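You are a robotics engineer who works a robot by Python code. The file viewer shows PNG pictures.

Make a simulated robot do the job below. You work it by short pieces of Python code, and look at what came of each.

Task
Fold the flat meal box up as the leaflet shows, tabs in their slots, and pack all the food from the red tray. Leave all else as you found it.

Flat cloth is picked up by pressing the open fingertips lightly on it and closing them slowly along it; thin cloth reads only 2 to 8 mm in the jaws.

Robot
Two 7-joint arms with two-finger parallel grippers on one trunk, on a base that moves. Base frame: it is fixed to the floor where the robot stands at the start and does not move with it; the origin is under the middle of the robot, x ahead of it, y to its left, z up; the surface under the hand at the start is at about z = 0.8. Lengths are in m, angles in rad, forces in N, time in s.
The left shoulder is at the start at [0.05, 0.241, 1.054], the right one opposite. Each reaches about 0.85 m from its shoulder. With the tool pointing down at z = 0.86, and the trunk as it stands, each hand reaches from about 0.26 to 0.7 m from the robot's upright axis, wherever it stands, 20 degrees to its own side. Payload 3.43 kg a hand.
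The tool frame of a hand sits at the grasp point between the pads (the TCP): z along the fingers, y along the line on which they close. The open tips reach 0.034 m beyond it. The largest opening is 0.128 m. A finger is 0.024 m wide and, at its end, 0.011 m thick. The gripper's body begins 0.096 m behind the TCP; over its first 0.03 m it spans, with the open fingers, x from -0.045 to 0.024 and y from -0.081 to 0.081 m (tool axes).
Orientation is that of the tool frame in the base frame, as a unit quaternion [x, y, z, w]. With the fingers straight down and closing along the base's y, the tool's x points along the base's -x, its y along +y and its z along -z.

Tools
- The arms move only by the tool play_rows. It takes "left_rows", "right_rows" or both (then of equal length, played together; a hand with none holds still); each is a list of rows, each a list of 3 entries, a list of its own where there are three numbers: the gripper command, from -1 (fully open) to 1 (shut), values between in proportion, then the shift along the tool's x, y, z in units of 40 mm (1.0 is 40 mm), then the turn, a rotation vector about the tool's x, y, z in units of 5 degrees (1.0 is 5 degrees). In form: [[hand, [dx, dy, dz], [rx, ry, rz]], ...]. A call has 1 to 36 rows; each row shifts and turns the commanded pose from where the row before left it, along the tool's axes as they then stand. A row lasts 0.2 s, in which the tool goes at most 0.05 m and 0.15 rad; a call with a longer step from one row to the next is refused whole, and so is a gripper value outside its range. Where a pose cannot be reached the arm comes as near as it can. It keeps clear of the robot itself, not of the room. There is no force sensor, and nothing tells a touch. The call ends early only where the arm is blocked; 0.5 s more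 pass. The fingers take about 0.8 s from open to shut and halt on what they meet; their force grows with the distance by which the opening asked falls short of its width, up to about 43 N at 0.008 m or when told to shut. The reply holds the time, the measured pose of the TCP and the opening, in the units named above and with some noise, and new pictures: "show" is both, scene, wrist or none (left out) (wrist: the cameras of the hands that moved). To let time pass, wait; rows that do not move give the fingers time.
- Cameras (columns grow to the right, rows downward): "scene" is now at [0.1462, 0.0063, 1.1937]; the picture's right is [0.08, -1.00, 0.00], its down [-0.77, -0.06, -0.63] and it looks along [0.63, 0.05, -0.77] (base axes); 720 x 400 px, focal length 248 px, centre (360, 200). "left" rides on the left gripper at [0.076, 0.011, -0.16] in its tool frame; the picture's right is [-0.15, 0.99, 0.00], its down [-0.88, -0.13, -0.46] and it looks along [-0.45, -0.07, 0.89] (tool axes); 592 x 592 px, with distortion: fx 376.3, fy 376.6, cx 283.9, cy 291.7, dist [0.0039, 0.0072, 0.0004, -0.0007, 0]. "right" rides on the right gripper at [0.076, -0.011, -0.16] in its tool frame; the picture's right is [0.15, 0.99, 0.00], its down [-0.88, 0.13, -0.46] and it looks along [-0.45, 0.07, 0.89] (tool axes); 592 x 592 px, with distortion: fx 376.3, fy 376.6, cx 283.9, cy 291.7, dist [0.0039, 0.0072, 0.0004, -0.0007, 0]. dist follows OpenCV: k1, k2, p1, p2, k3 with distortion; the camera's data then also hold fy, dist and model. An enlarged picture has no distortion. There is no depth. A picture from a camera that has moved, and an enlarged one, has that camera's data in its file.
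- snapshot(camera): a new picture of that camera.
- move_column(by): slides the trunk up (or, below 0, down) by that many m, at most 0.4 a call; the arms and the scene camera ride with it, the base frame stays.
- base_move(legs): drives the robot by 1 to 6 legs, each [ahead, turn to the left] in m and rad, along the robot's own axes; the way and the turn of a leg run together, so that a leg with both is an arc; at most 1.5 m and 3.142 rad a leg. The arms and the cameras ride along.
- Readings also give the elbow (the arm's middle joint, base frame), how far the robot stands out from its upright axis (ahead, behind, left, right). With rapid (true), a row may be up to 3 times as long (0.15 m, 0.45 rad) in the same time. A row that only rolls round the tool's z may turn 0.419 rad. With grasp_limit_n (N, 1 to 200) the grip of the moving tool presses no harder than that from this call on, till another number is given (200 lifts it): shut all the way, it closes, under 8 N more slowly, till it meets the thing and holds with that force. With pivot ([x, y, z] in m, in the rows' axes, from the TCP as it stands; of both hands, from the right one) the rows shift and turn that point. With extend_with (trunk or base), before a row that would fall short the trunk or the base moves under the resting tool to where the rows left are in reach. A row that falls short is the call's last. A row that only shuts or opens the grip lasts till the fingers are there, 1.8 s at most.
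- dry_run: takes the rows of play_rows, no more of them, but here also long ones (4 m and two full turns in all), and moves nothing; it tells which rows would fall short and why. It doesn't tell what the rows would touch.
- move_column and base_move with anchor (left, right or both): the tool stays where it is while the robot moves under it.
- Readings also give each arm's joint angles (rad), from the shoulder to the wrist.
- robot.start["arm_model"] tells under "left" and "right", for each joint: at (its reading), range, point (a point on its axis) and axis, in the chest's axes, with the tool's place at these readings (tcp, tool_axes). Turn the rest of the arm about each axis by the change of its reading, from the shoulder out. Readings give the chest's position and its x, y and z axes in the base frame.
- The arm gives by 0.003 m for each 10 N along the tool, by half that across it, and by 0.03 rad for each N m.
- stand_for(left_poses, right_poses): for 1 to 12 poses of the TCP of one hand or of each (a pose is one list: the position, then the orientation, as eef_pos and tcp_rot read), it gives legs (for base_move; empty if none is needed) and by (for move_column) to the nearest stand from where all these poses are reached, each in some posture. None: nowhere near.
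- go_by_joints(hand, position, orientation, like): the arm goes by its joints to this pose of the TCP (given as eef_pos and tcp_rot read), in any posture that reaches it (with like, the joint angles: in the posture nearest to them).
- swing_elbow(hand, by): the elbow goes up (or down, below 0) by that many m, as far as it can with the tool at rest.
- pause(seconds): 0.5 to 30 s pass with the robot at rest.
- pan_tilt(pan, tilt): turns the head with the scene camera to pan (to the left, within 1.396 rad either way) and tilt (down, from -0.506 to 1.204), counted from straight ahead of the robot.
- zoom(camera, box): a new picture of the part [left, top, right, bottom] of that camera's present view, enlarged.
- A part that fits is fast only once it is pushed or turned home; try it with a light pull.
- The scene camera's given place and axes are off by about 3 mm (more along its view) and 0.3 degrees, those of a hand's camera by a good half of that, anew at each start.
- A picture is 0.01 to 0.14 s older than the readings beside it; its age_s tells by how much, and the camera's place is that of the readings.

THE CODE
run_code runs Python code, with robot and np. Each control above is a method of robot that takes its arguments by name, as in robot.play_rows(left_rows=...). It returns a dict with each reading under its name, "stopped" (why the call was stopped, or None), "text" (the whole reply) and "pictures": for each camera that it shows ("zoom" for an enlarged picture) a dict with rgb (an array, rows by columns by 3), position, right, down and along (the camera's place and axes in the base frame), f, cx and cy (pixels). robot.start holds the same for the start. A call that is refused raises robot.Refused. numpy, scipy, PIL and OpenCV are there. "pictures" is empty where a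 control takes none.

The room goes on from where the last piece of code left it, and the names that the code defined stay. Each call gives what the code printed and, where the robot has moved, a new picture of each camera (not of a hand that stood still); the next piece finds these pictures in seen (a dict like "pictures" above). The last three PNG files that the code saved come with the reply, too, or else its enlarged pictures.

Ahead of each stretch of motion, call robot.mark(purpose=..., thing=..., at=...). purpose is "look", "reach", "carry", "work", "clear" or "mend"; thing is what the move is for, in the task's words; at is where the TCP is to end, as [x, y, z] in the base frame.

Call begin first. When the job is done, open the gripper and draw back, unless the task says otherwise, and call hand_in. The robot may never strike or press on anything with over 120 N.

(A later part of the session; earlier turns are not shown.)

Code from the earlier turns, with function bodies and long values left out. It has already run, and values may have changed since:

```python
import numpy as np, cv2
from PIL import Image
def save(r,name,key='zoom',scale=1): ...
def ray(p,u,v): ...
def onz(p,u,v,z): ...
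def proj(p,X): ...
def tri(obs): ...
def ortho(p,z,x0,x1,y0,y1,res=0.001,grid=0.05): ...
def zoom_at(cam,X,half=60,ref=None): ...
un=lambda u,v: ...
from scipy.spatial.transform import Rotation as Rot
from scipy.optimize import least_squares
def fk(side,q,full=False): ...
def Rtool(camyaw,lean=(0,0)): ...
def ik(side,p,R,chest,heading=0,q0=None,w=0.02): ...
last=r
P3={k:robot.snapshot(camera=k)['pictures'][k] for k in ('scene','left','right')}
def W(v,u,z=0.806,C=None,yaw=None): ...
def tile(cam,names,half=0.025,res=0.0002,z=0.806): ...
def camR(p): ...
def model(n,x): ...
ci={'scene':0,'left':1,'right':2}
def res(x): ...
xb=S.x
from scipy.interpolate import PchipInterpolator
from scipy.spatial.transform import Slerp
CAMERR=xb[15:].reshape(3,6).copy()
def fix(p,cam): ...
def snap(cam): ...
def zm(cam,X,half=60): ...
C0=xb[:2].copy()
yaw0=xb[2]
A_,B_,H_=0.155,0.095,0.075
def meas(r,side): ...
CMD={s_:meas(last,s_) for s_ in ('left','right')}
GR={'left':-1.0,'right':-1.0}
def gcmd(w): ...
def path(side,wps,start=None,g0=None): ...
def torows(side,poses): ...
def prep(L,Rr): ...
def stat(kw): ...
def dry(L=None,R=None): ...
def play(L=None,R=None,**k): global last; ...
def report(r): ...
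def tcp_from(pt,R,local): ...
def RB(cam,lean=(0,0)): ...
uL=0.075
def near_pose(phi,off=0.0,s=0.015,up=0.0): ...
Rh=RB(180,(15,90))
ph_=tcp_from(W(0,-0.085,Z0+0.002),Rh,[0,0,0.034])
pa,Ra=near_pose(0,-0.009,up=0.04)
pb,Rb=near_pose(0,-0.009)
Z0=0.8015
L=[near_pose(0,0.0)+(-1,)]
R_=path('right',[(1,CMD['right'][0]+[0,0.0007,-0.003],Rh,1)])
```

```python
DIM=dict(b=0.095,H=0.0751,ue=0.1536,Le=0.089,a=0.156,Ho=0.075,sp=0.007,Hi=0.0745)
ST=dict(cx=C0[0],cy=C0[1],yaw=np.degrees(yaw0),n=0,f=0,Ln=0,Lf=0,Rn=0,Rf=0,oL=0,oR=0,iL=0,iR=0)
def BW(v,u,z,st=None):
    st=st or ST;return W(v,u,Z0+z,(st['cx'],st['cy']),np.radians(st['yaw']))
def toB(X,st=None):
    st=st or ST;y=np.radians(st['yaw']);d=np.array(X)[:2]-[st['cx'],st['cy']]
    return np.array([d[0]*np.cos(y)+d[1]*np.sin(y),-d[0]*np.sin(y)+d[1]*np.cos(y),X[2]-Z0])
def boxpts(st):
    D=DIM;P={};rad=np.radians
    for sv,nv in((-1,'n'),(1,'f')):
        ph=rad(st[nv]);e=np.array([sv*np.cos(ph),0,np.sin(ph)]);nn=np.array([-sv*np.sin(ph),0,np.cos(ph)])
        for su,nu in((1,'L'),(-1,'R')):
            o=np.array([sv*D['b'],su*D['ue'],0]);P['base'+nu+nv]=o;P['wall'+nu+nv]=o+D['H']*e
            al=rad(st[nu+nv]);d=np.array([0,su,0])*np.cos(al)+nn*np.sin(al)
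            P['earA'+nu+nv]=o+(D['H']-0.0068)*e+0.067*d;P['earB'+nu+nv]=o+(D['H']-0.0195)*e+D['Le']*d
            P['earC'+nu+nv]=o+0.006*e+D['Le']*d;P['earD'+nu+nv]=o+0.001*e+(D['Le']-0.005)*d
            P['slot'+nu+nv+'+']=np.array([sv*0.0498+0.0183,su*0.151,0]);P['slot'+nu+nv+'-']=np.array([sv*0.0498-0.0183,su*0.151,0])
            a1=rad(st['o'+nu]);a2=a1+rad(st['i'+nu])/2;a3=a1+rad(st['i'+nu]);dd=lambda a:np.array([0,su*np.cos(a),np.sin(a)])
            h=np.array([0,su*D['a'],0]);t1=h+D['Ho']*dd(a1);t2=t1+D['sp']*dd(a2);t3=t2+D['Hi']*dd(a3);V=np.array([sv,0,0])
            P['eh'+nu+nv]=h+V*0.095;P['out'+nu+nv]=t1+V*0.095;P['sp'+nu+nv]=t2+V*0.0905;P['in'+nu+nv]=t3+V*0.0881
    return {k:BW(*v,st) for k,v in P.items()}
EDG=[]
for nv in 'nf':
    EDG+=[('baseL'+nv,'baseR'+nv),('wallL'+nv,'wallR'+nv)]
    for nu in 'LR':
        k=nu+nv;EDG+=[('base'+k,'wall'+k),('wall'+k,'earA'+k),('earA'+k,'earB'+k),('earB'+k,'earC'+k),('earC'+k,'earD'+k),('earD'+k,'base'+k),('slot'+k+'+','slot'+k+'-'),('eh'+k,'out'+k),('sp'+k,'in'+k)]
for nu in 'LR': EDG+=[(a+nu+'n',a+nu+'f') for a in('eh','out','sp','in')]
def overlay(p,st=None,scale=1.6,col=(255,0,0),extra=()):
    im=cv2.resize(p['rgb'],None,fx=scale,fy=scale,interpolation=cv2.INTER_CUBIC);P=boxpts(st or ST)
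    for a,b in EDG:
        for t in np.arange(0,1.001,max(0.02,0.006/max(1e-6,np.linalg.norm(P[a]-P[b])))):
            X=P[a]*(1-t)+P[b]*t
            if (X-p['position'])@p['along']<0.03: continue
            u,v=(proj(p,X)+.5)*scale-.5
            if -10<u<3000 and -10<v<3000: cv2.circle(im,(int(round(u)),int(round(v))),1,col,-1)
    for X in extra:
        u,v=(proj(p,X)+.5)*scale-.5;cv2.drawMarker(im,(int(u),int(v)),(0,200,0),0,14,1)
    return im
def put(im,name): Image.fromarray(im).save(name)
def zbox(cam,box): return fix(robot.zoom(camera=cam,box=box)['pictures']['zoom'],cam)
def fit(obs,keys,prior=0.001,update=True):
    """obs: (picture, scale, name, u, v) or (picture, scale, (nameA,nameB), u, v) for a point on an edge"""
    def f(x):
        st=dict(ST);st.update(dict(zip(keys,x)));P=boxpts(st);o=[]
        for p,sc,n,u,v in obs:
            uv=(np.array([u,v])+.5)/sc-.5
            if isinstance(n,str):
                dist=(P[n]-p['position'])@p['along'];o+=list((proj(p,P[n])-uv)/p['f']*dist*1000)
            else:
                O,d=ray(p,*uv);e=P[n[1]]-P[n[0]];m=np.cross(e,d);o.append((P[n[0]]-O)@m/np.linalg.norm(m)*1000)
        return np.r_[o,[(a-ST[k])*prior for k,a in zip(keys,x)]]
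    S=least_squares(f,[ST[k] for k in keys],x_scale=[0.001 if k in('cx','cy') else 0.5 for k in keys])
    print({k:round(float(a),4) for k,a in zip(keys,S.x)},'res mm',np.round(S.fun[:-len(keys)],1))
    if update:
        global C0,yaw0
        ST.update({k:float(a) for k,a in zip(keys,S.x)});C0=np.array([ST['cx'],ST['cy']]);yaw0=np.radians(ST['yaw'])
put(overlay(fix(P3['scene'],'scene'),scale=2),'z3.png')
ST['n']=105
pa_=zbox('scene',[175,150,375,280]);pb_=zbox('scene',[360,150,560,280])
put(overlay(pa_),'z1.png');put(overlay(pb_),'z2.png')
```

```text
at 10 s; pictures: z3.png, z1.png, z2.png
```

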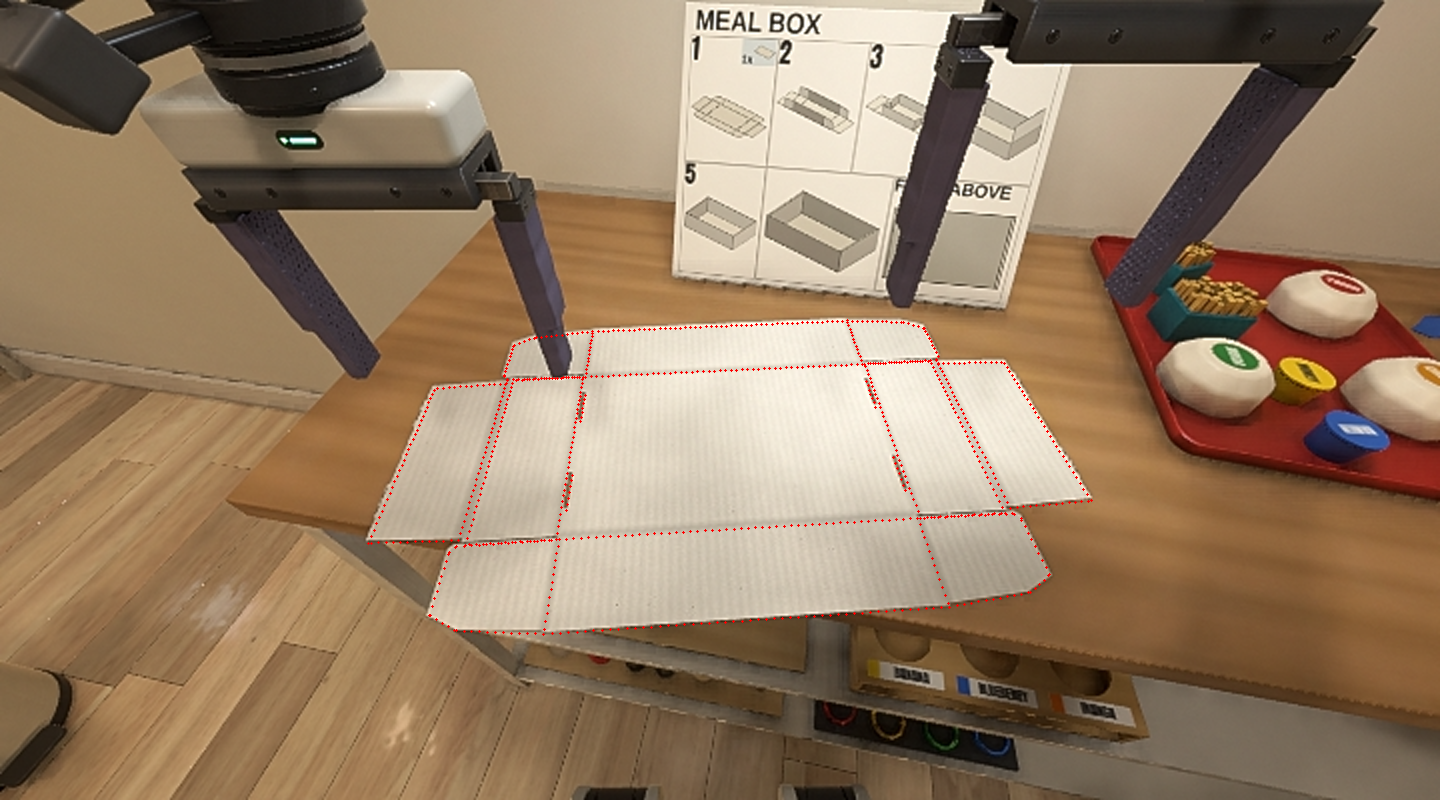

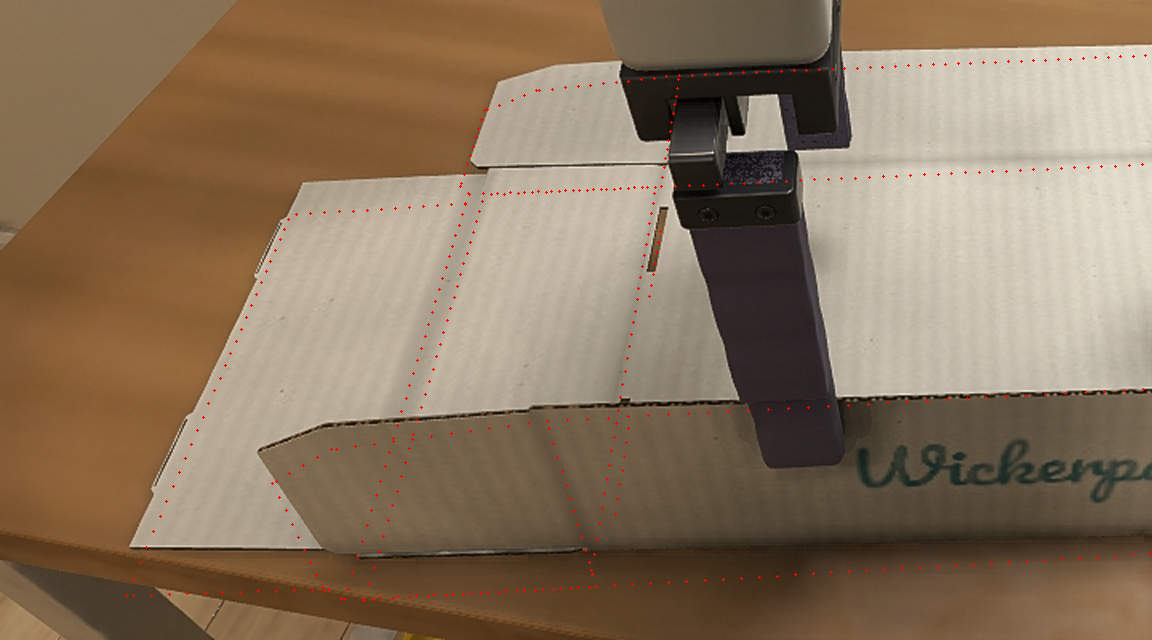

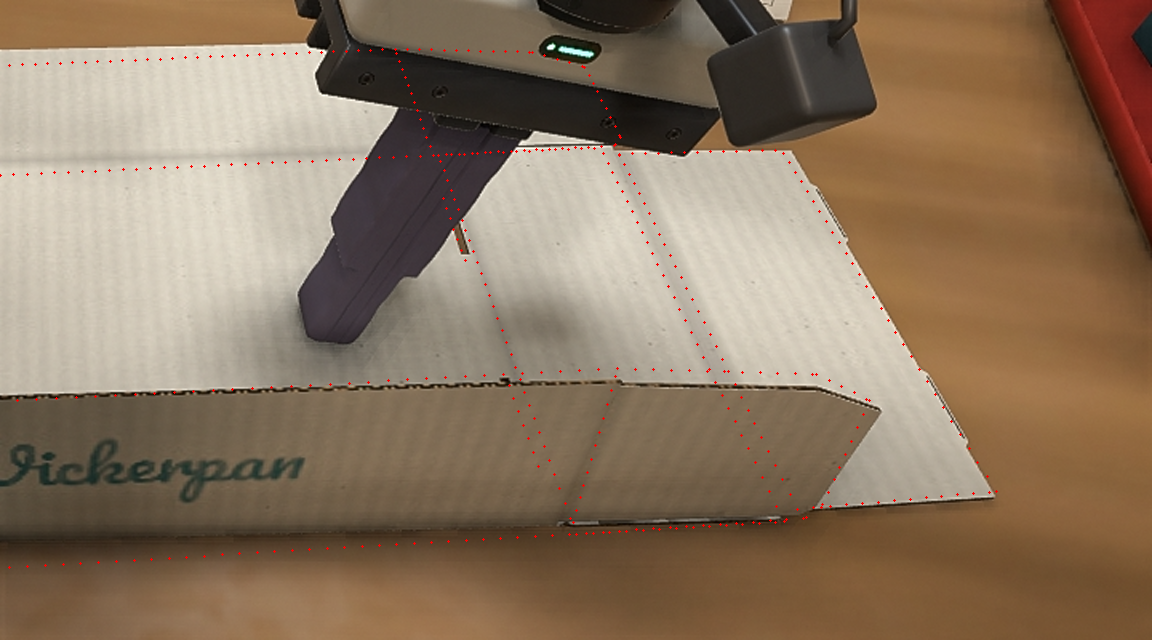

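```python
pl=fix(seen['left'],'left');pr=snap('right')
obs=[(pa_,1.6,'slotLf+',664,208),(pa_,1.6,'slotLf-',652,271),(pa_,1.6,'inLf',302,183),(pa_,1.6,'inLn',131,546),(pa_,1.6,'wallLn',530,408),
(pb_,1.6,'inRf',791,152),(pb_,1.6,'inRn',996,495),(pb_,1.6,'wallRn',621,381),(pb_,1.6,'slotRf-',464,253),
(pl,1,'slotLf+',179,331),(pl,1,'slotLf-',224,327),(pl,1,'slotLn+',305,319),(pl,1,'slotLn-',352,316)]
fit(obs,['cx','cy','yaw','n'])
print(tri([(pa_,664/1.6,208/1.6),(pl,179,331)]),tri([(pa_,652/1.6,271/1.6),(pl,224,327)]))
put(np.hstack([overlay(pl,scale=1.3),overlay(pr,scale=1.3)]),'z1.png');put(overlay(pa_),'z2.png');put(overlay(pb_),'z3.png')
```

```text
{'cx': 0.5223, 'cy': -0.0098, 'yaw': 1.5392, 'n': 97.9593} res mm [-0.1  1.3 -0.5  1.9  1.3  1.6  0.4  1.4  0.7  0.7 -2.4  1.1 -3.1  1.5
 -2.6  0.8 -1.   2.  -1.2 -1.8 -0.9 -2.  -2.  -1.6 -2.  -2.6]
(array([0.5833, 0.1415, 0.8069]), [0.00038375528689485987, 0.00038375528689490746]) (array([0.5476, 0.1402, 0.8073]), [0.000552861457999343, 0.0005528614579994017])
at 10 s; pictures: z1.png, z2.png, z3.png
```

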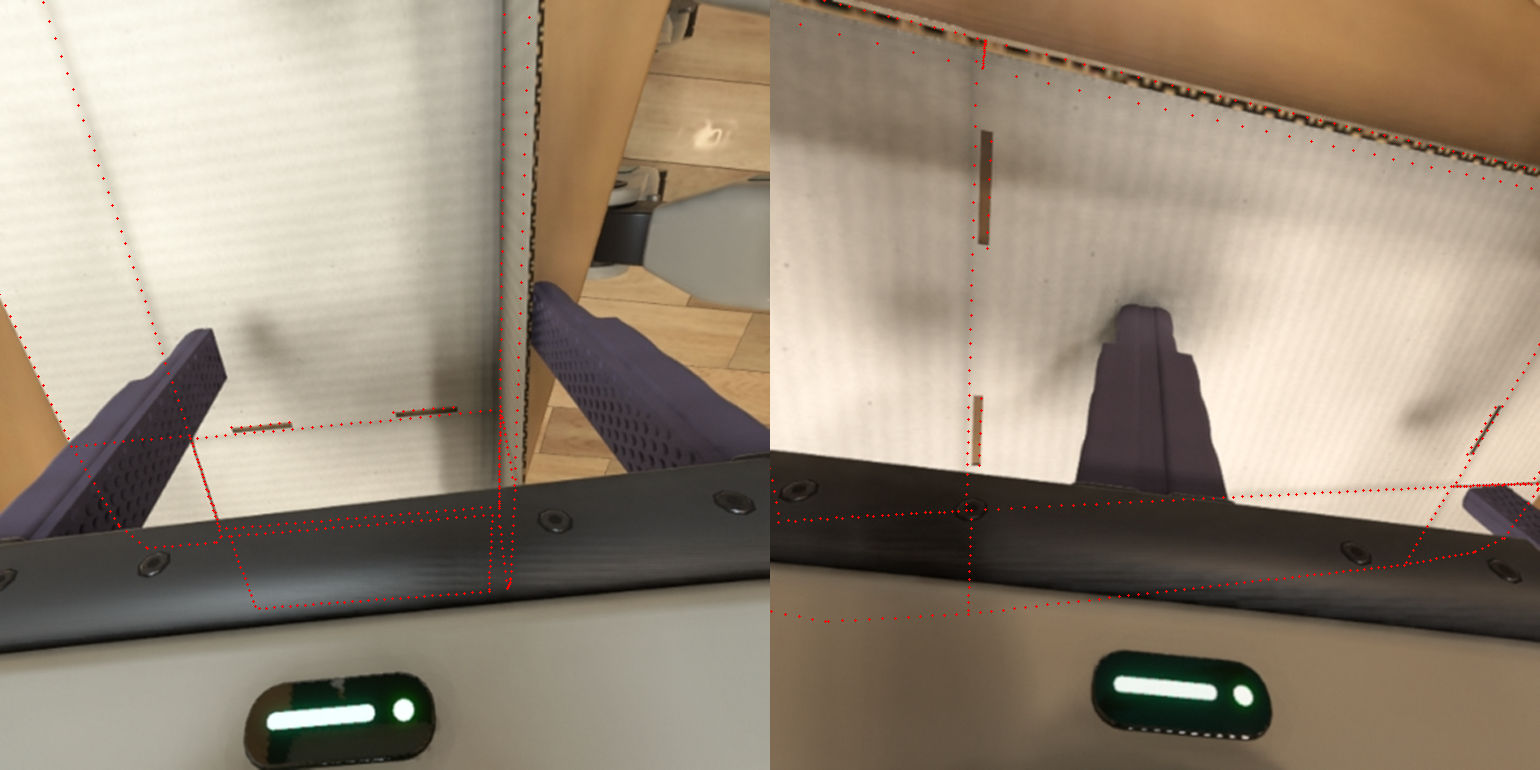

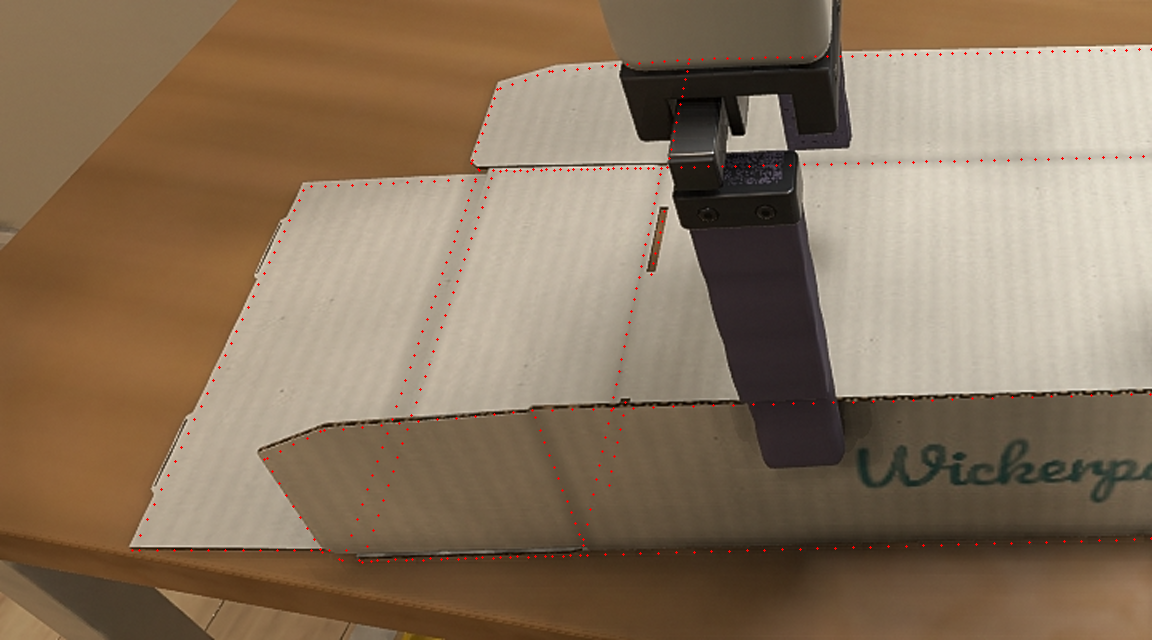

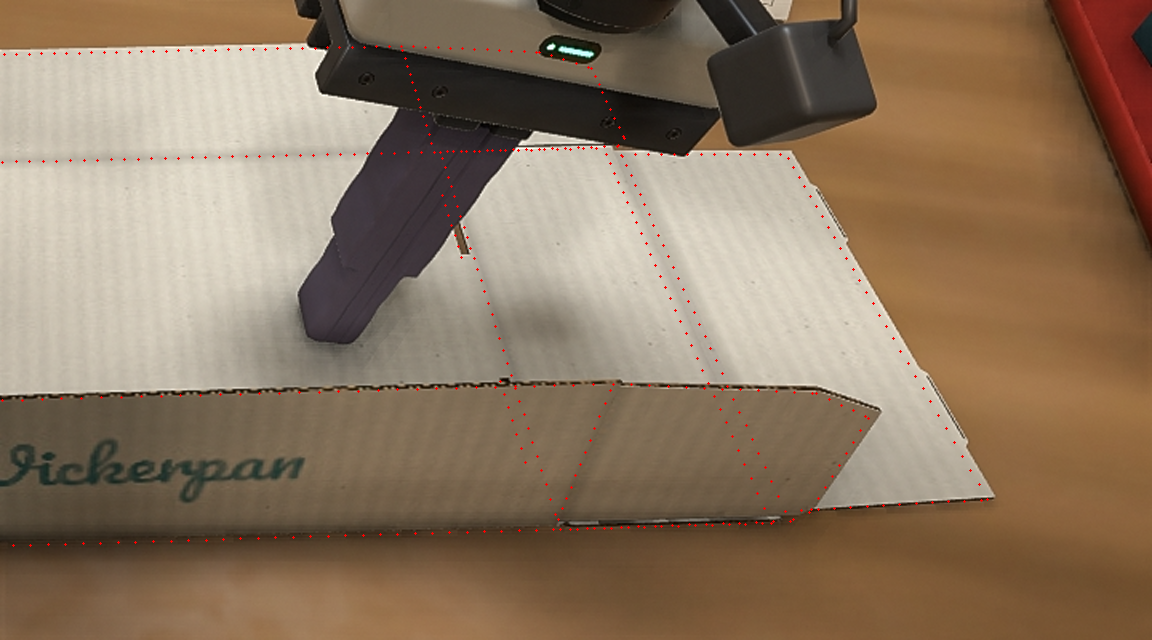

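```python
Z0=0.8035
fit(obs,['cx','cy','yaw','n'])
p,Q=CMD['left']
L=path('left',[(4,p+[-0.04,0,-0.008],Q,-1)])
robot.mark(purpose='work',thing='near long wall of the meal box',at=[float(a) for a in L[-1][0]])
r=play(L)
pa_=zbox('scene',[175,150,375,280]);pb_=zbox('scene',[360,150,560,280])
put(overlay(pa_),'z1.png');put(overlay(pb_),'z2.png')
```

```text
{'cx': 0.5217, 'cy': -0.0101, 'yaw': 1.548, 'n': 97.7274} res mm [-0.3  0.4 -0.7  1.1  0.5  0.7 -0.6  1.1  0.2  0.3 -1.   0.1 -1.3  1.
 -1.4  0.4 -0.1  1.1 -1.1 -1.  -0.6 -1.3 -1.3 -0.9 -1.1 -1.9]
t 11.5 stopped None chest [0.074, 0.0003, 1.0521]
  left [0.4563 0.0625 0.8847] meas-cmd mm [-0.7  0.5 -0.7] rot deg [-0.1 -0.4 -0.1] w 0.128 q [1.792, 0.454, -1.587, 1.932, -1.368, 1.576, -0.037]
  right [ 0.521  -0.1047  0.8366] meas-cmd mm [-0.   0.2  6.8] rot deg [ 0.4 -0.7 -0.2] w 0.0001 q [1.571, 0.712, -1.536, 1.822, -1.436, 1.365, -2.1]
at 12 s; pictures: scene, left, z1.png, z2.png
```

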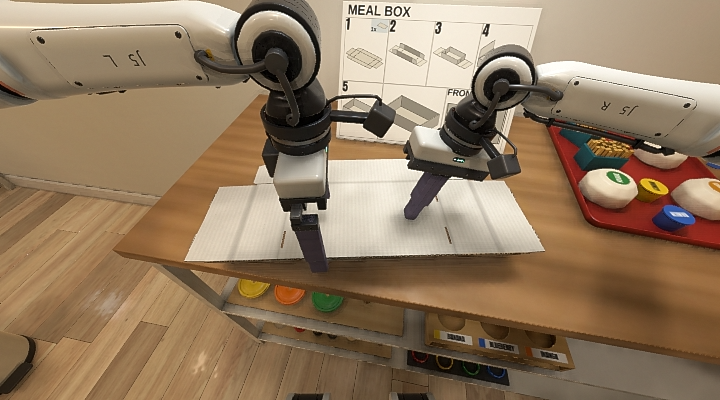

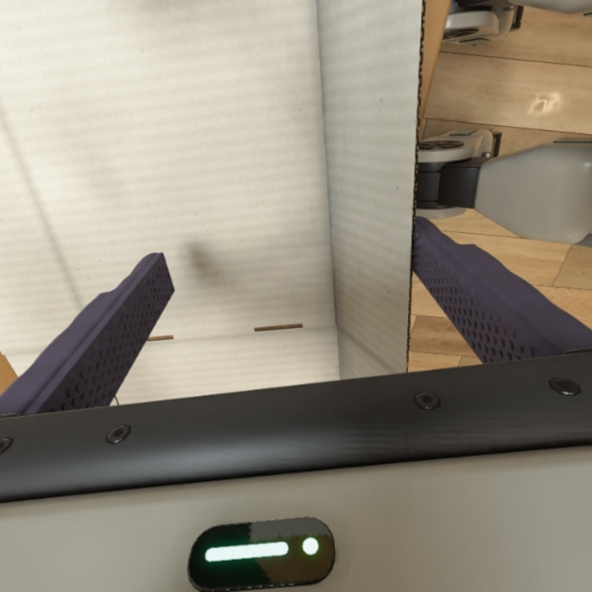

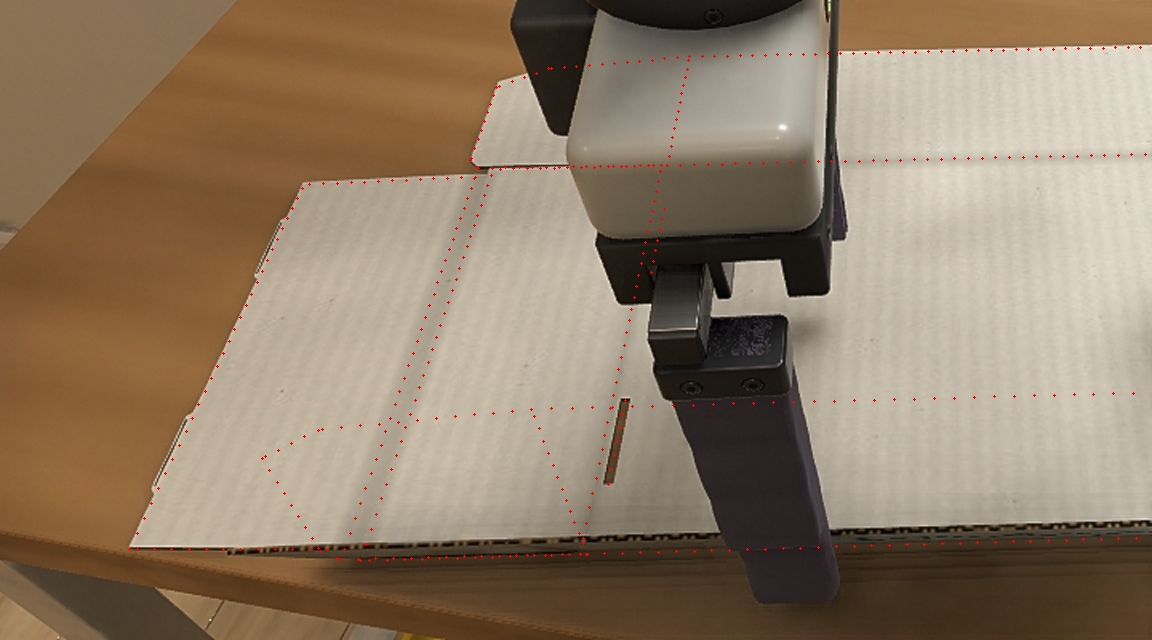

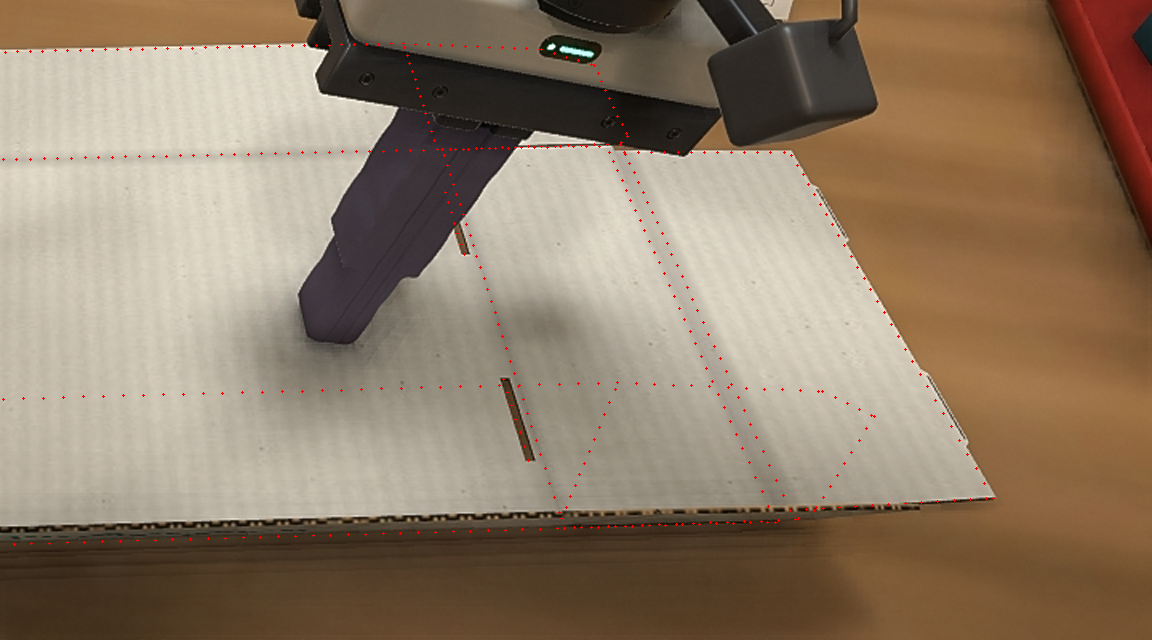

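```python
pl=zbox('left',[350,180,490,320]);put(overlay(pl,scale=1.5),'z1.png')
fit([(pa_,1.6,('wallLn','wallRn'),1100,523),(pa_,1.6,('wallLn','wallRn'),600,541),(pb_,1.6,('wallLn','wallRn'),500,515)],['n'])
for i in range(3):
    r=robot.snapshot(camera='left');print(r.keys() if i==0 else '',r.get('left_eef_pos'),r.get('right_eef_pos'))
```

```text
{'n': 65.4431} res mm [-0.4  0.6 -0.1]
dict_keys(['stopped', 'text', 'taken', 'pictures']) None None
 None None
 None None
at 12 s; pictures: z1.png
```

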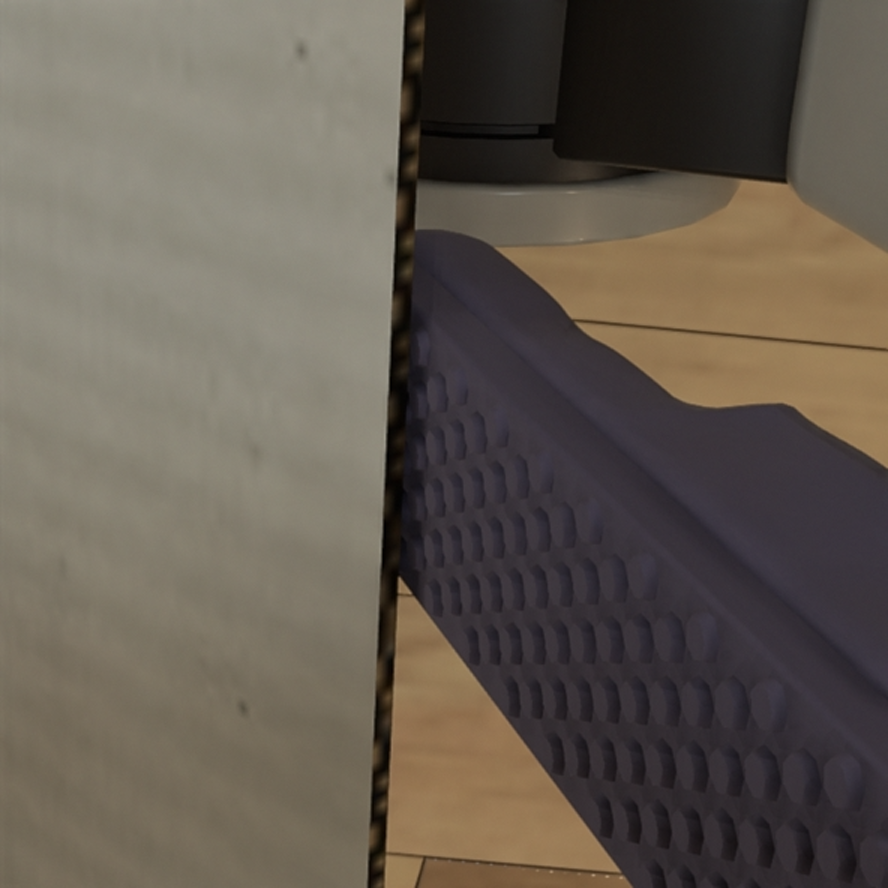

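```python
def wall_tip(sv,phi,r_,u,th=0.0,off=0.0,w=0.128):
    """left/right hand, closing along v; outer pad's tip edge on the long wall's outer face. th>0: fingers point toward the box centre"""
    R=RB(-90,(th,0 if sv<0 else 180));ph=np.radians(phi)
    e=np.array([sv*np.cos(ph),np.sin(ph)]);o=np.array([sv*np.sin(ph),-np.cos(ph)])
    Tp=np.array([sv*B_,0])+r_*e+(0.0015+off)*o
    sy=sv*np.sign(R[:,1]@np.array([1,0,0]))
    return tcp_from(BW(Tp[0],u,Tp[1]),R,[0,sy*w/2,0.034]),R
wp=[(2,)+wall_tip(-1,88,0.060,0.07)+(-1,)]
L=path('left',wp)
for phi in (99,109,118,125,130): L.append(wall_tip(-1,phi,0.061,0.07)+(-1,))
robot.mark(purpose='work',thing='near long wall of the meal box',at=[float(a) for a in L[-1][0]])
r=play(L)
ST['n']=130
pa_=zbox('scene',[175,150,375,280]);pb_=zbox('scene',[360,150,560,280])
put(overlay(pa_),'z1.png');put(overlay(pb_),'z2.png')
```

```text
t 13.4 stopped None chest [0.0738, 0.0002, 1.0521]
  left [0.5257 0.0598 0.887 ] meas-cmd mm [-1.2 -0.3  1.8] rot deg [-0.1  0.2 -0.1] w 0.128 q [1.761, 0.382, -1.592, 1.634, -1.388, 1.611, -0.293]
  right [ 0.521  -0.1047  0.8367] meas-cmd mm [-0.   0.2  6.9] rot deg [ 0.4 -0.6 -0.1] w 0.0001 q [1.571, 0.712, -1.536, 1.822, -1.436, 1.365, -2.1]
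at 13 s; pictures: scene, left, z1.png, z2.png
```

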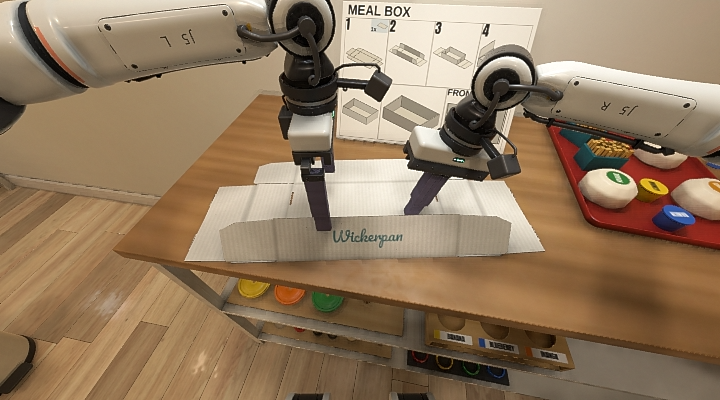

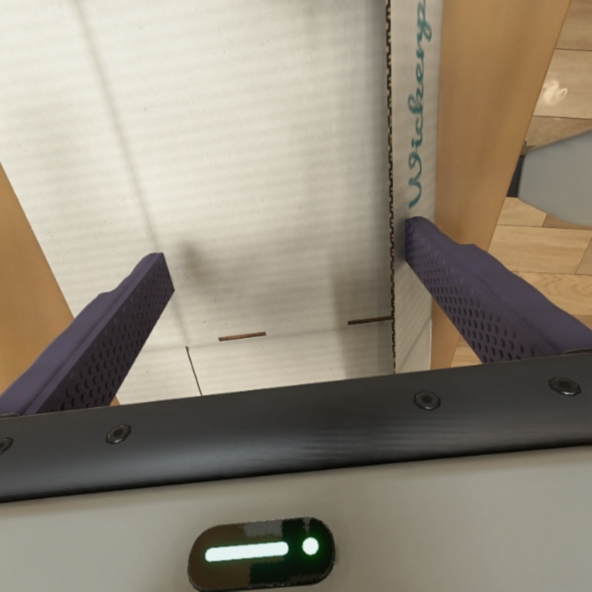

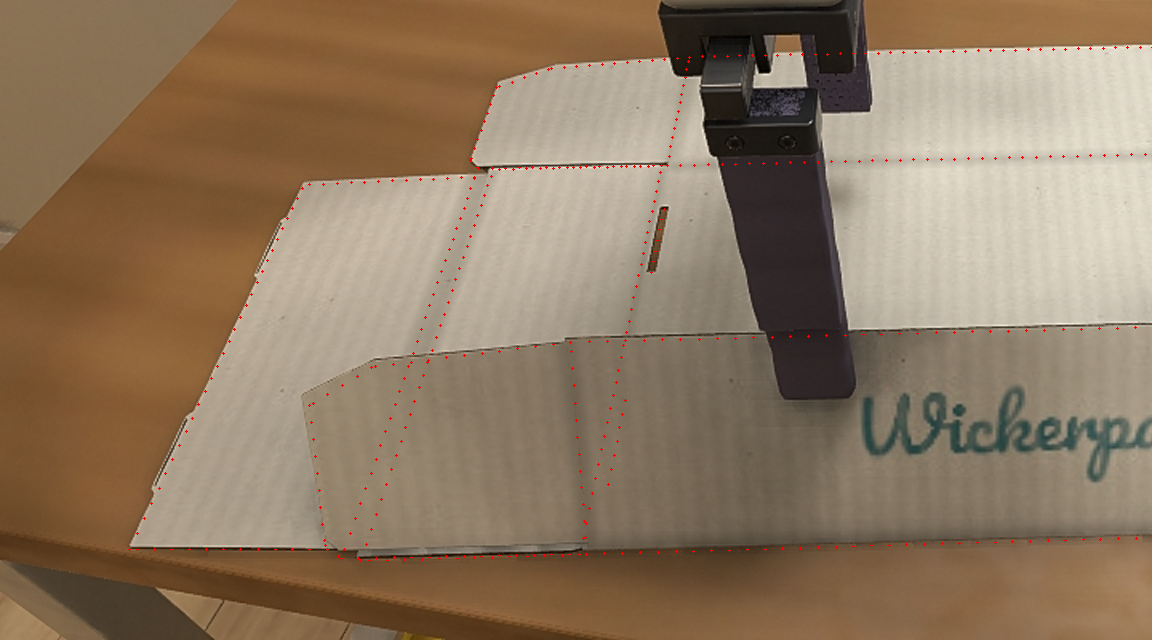

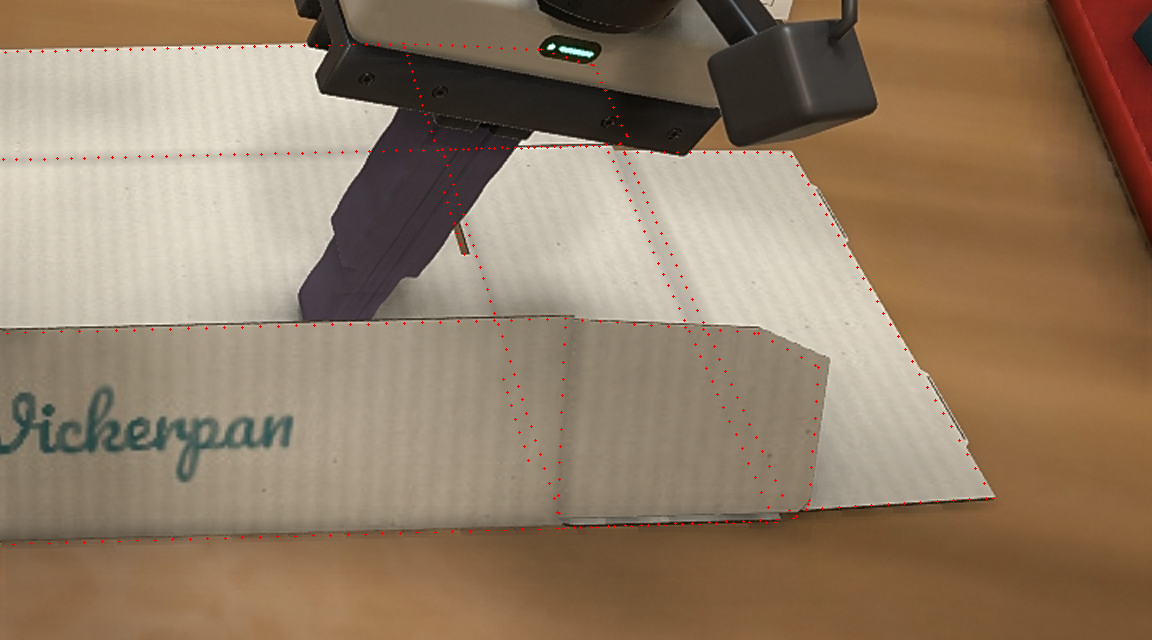

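```python
L=[wall_tip(-1,phi,0.063,0.07)+(-1,) for phi in (122,108,92)]
p=L[-1][0];L+= [(p+[-0.013,0,0.0],L[-1][1],-1),(p+[-0.021,0,0.0],L[-1][1],-1)]
robot.mark(purpose='work',thing='near long wall of the meal box',at=[float(a) for a in L[-1][0]])
r=play(L)
ST['n']=85
pa_=zbox('scene',[175,150,375,280]);pb_=zbox('scene',[360,150,560,280])
put(overlay(pa_),'z1.png');put(overlay(pb_),'z2.png')
```

```text
t 14.8 stopped None chest [0.074, 0.0002, 1.0521]
  left [0.4684 0.0599 0.9023] meas-cmd mm [-0.2  0.9  1.8] rot deg [-0.1 -0.4 -0.1] w 0.128 q [1.799, 0.435, -1.552, 1.859, -1.342, 1.62, -0.112]
  right [ 0.521  -0.1046  0.8366] meas-cmd mm [-0.   0.3  6.8] rot deg [ 0.4 -0.6 -0.1] w 0.0001 q [1.571, 0.712, -1.536, 1.822, -1.436, 1.365, -2.1]
at 15 s; pictures: scene, left, z1.png, z2.png
```

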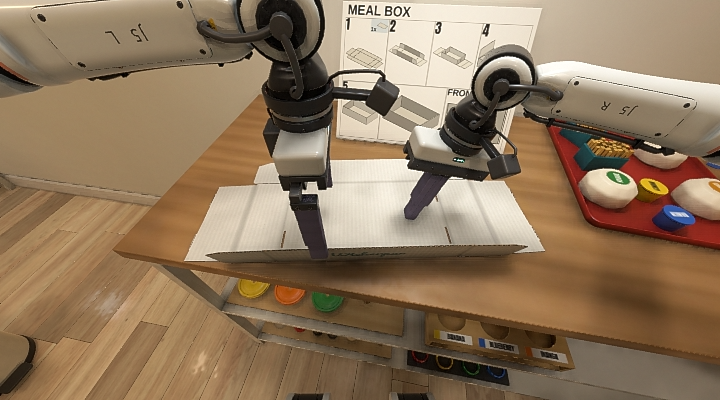

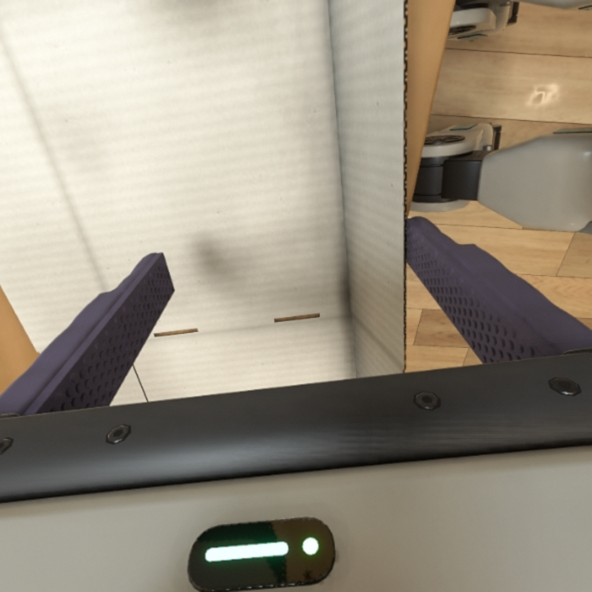

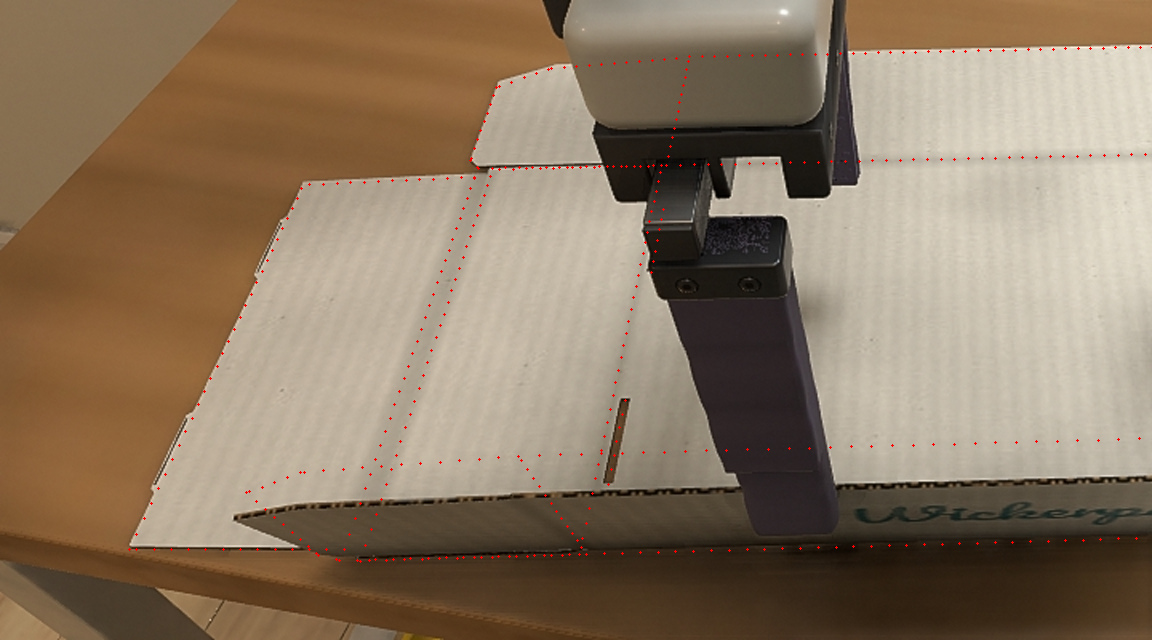

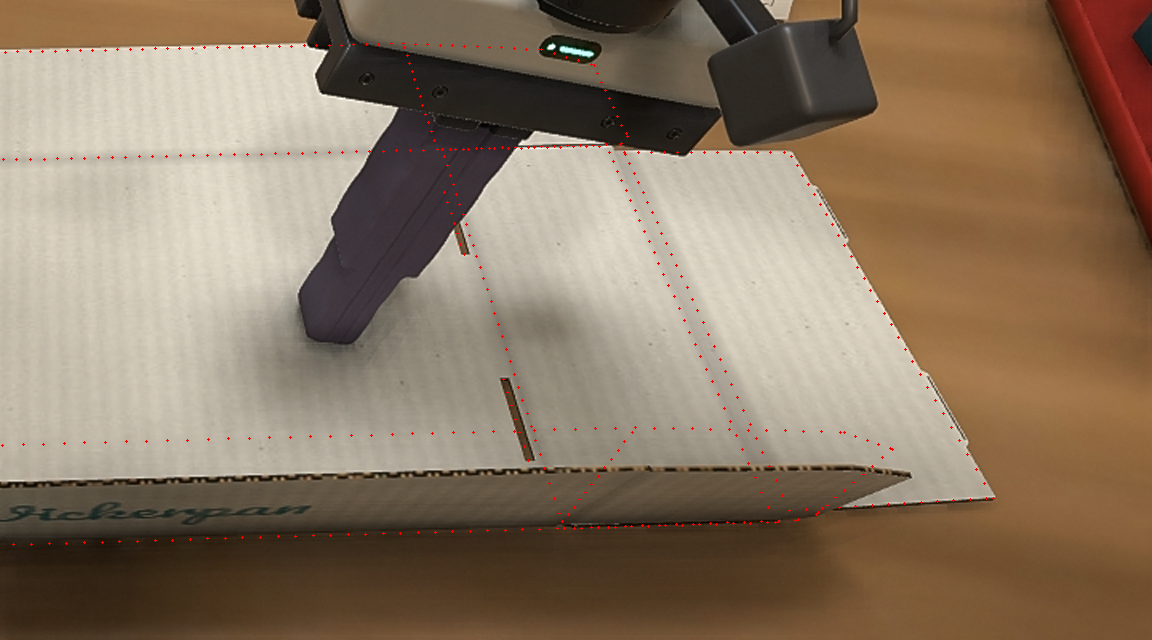

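```python
def wall_edge(sv,phi,u,s=0.013,th=0.0,off=0.0,w=0.128):
    """pad face against the wall's free edge, tip s beyond it"""
    R=RB(-90,(th,0 if sv<0 else 180));ph=np.radians(phi);t=np.radians(th)
    e=np.array([sv*np.cos(ph),np.sin(ph)]);o=np.array([sv*np.sin(ph),-np.cos(ph)])
    f=np.array([-sv*np.sin(t),-np.cos(t)]);n=np.array([-sv*np.cos(t),np.sin(t)])
    Tp=np.array([sv*B_,0])+H_*e+0.0015*o+s*f+off*n
    sy=sv*np.sign(R[:,1]@np.array([1,0,0]))
    return tcp_from(BW(Tp[0],u,Tp[1]),R,[0,sy*w/2,0.034]),R
L=[wall_edge(-1,phi,0.07,th=th)+(-1,) for phi,th in ((69,1),(60,4),(51,7),(45,9))]
robot.mark(purpose='work',thing='near long wall of the meal box',at=[float(a) for a in L[-1][0]])
r=play(L)
ST['n']=45
pa_=zbox('scene',[175,170,375,300]);pb_=zbox('scene',[360,170,560,300])
put(overlay(pa_),'z1.png');put(overlay(pb_),'z2.png')
```

```text
t 16.0 stopped None chest [0.0747, 0.0005, 1.054]
  left [0.4315 0.057  0.8857] meas-cmd mm [ 0.8 -0.5 -0.5] rot deg [-0.3  0.1 -0.1] w 0.128 q [1.833, 0.452, -1.592, 2.122, -1.477, 1.541, 0.124]
  right [ 0.5209 -0.1046  0.8366] meas-cmd mm [-0.1  0.3  6.8] rot deg [ 0.4 -0.6 -0.1] w 0.0001 q [1.567, 0.712, -1.538, 1.822, -1.44, 1.361, -2.1]
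at 16 s; pictures: scene, left, z1.png, z2.png
```

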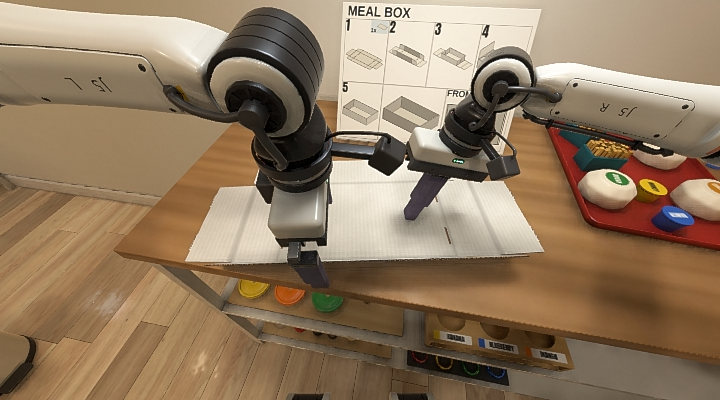

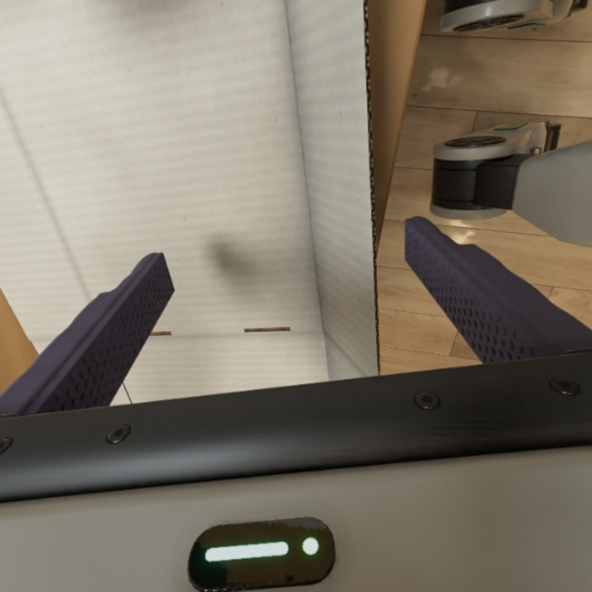

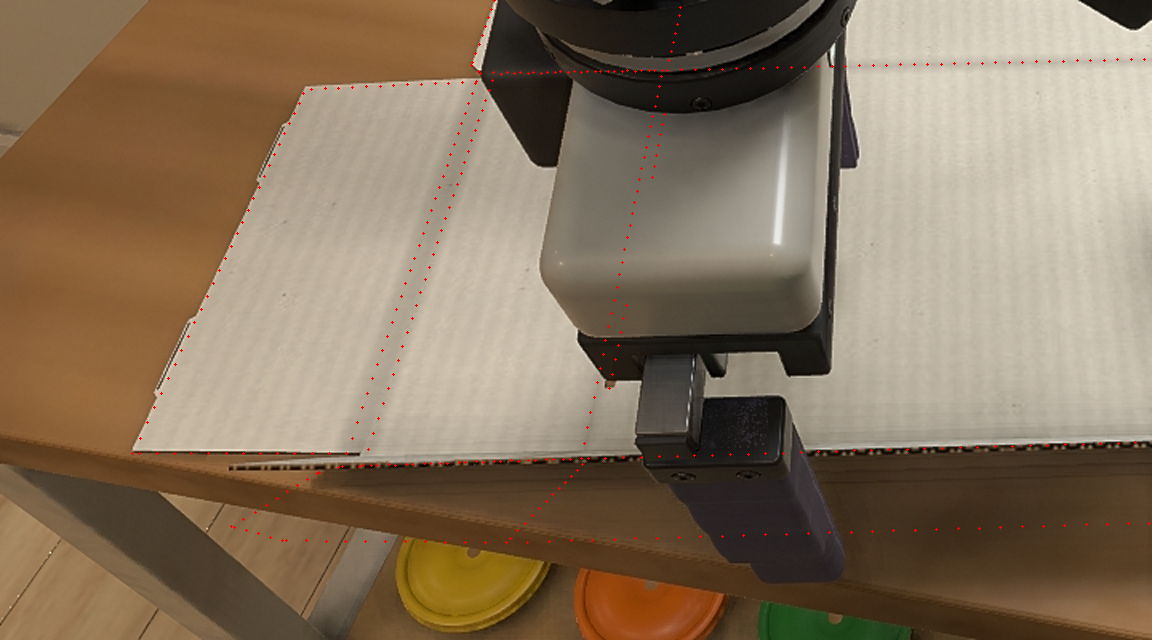

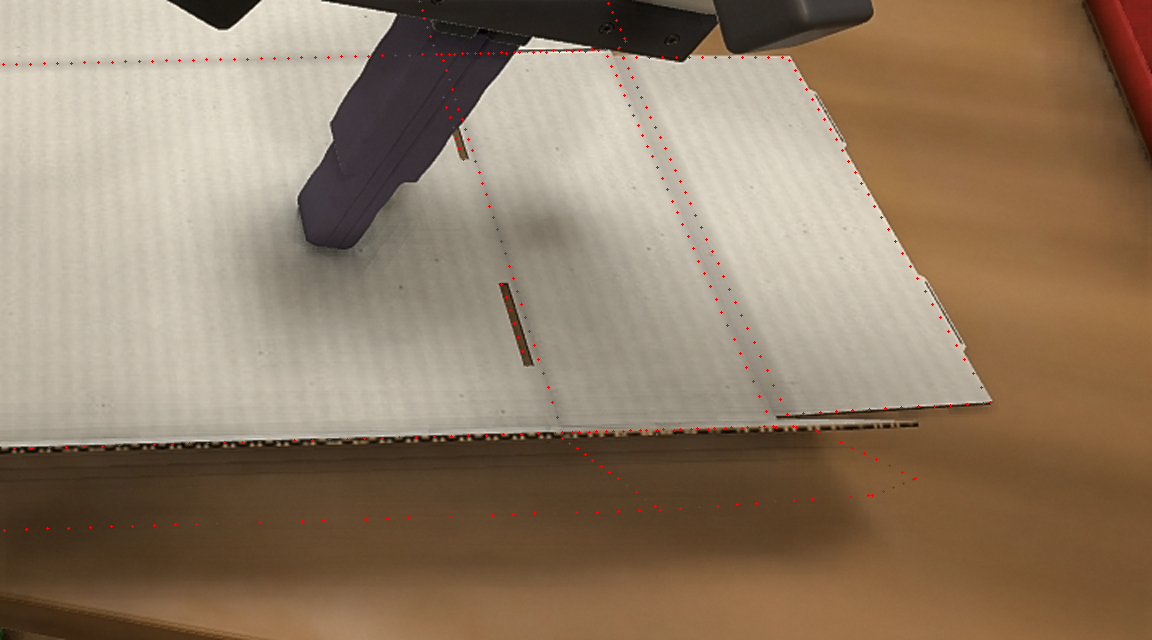

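```python
fit([(pa_,1.6,('wallLn','wallRn'),1100,446),(pa_,1.6,('wallLn','wallRn'),600,460),(pb_,1.6,('wallLn','wallRn'),500,436)],['n'])
L=[wall_edge(-1,phi,0.07,th=th,s=0.014)+(-1,) for phi,th in ((56,6),(69,3),(83,0))]
L+=[wall_tip(-1,phi,0.061,0.07)+(-1,) for phi in (98,113,128,141,151,157,159,159)]
robot.mark(purpose='work',thing='near long wall of the meal box',at=[float(a) for a in L[-1][0]])
r=play(L)
ST['n']=158
pa_=zbox('scene',[175,150,375,280]);pb_=zbox('scene',[360,150,560,280])
put(overlay(pa_),'z1.png');put(overlay(pb_),'z2.png')
```

```text
{'n': 62.0353} res mm [ 0.1 -0.  -0.1]
t 18.2 stopped None chest [0.0745, -0.0005, 1.0541]
  left [0.5441 0.0602 0.8684] meas-cmd mm [-1.1 -0.4  7.6] rot deg [-0.   1.3 -0.1] w 0.128 q [1.712, 0.356, -1.611, 1.545, -1.415, 1.592, -0.361]
  right [ 0.5208 -0.1046  0.8367] meas-cmd mm [-0.2  0.3  6.9] rot deg [ 0.4 -0.9 -0.1] w 0.0001 q [1.567, 0.712, -1.539, 1.822, -1.442, 1.361, -2.101]
at 19 s; pictures: scene, left, z1.png, z2.png
```

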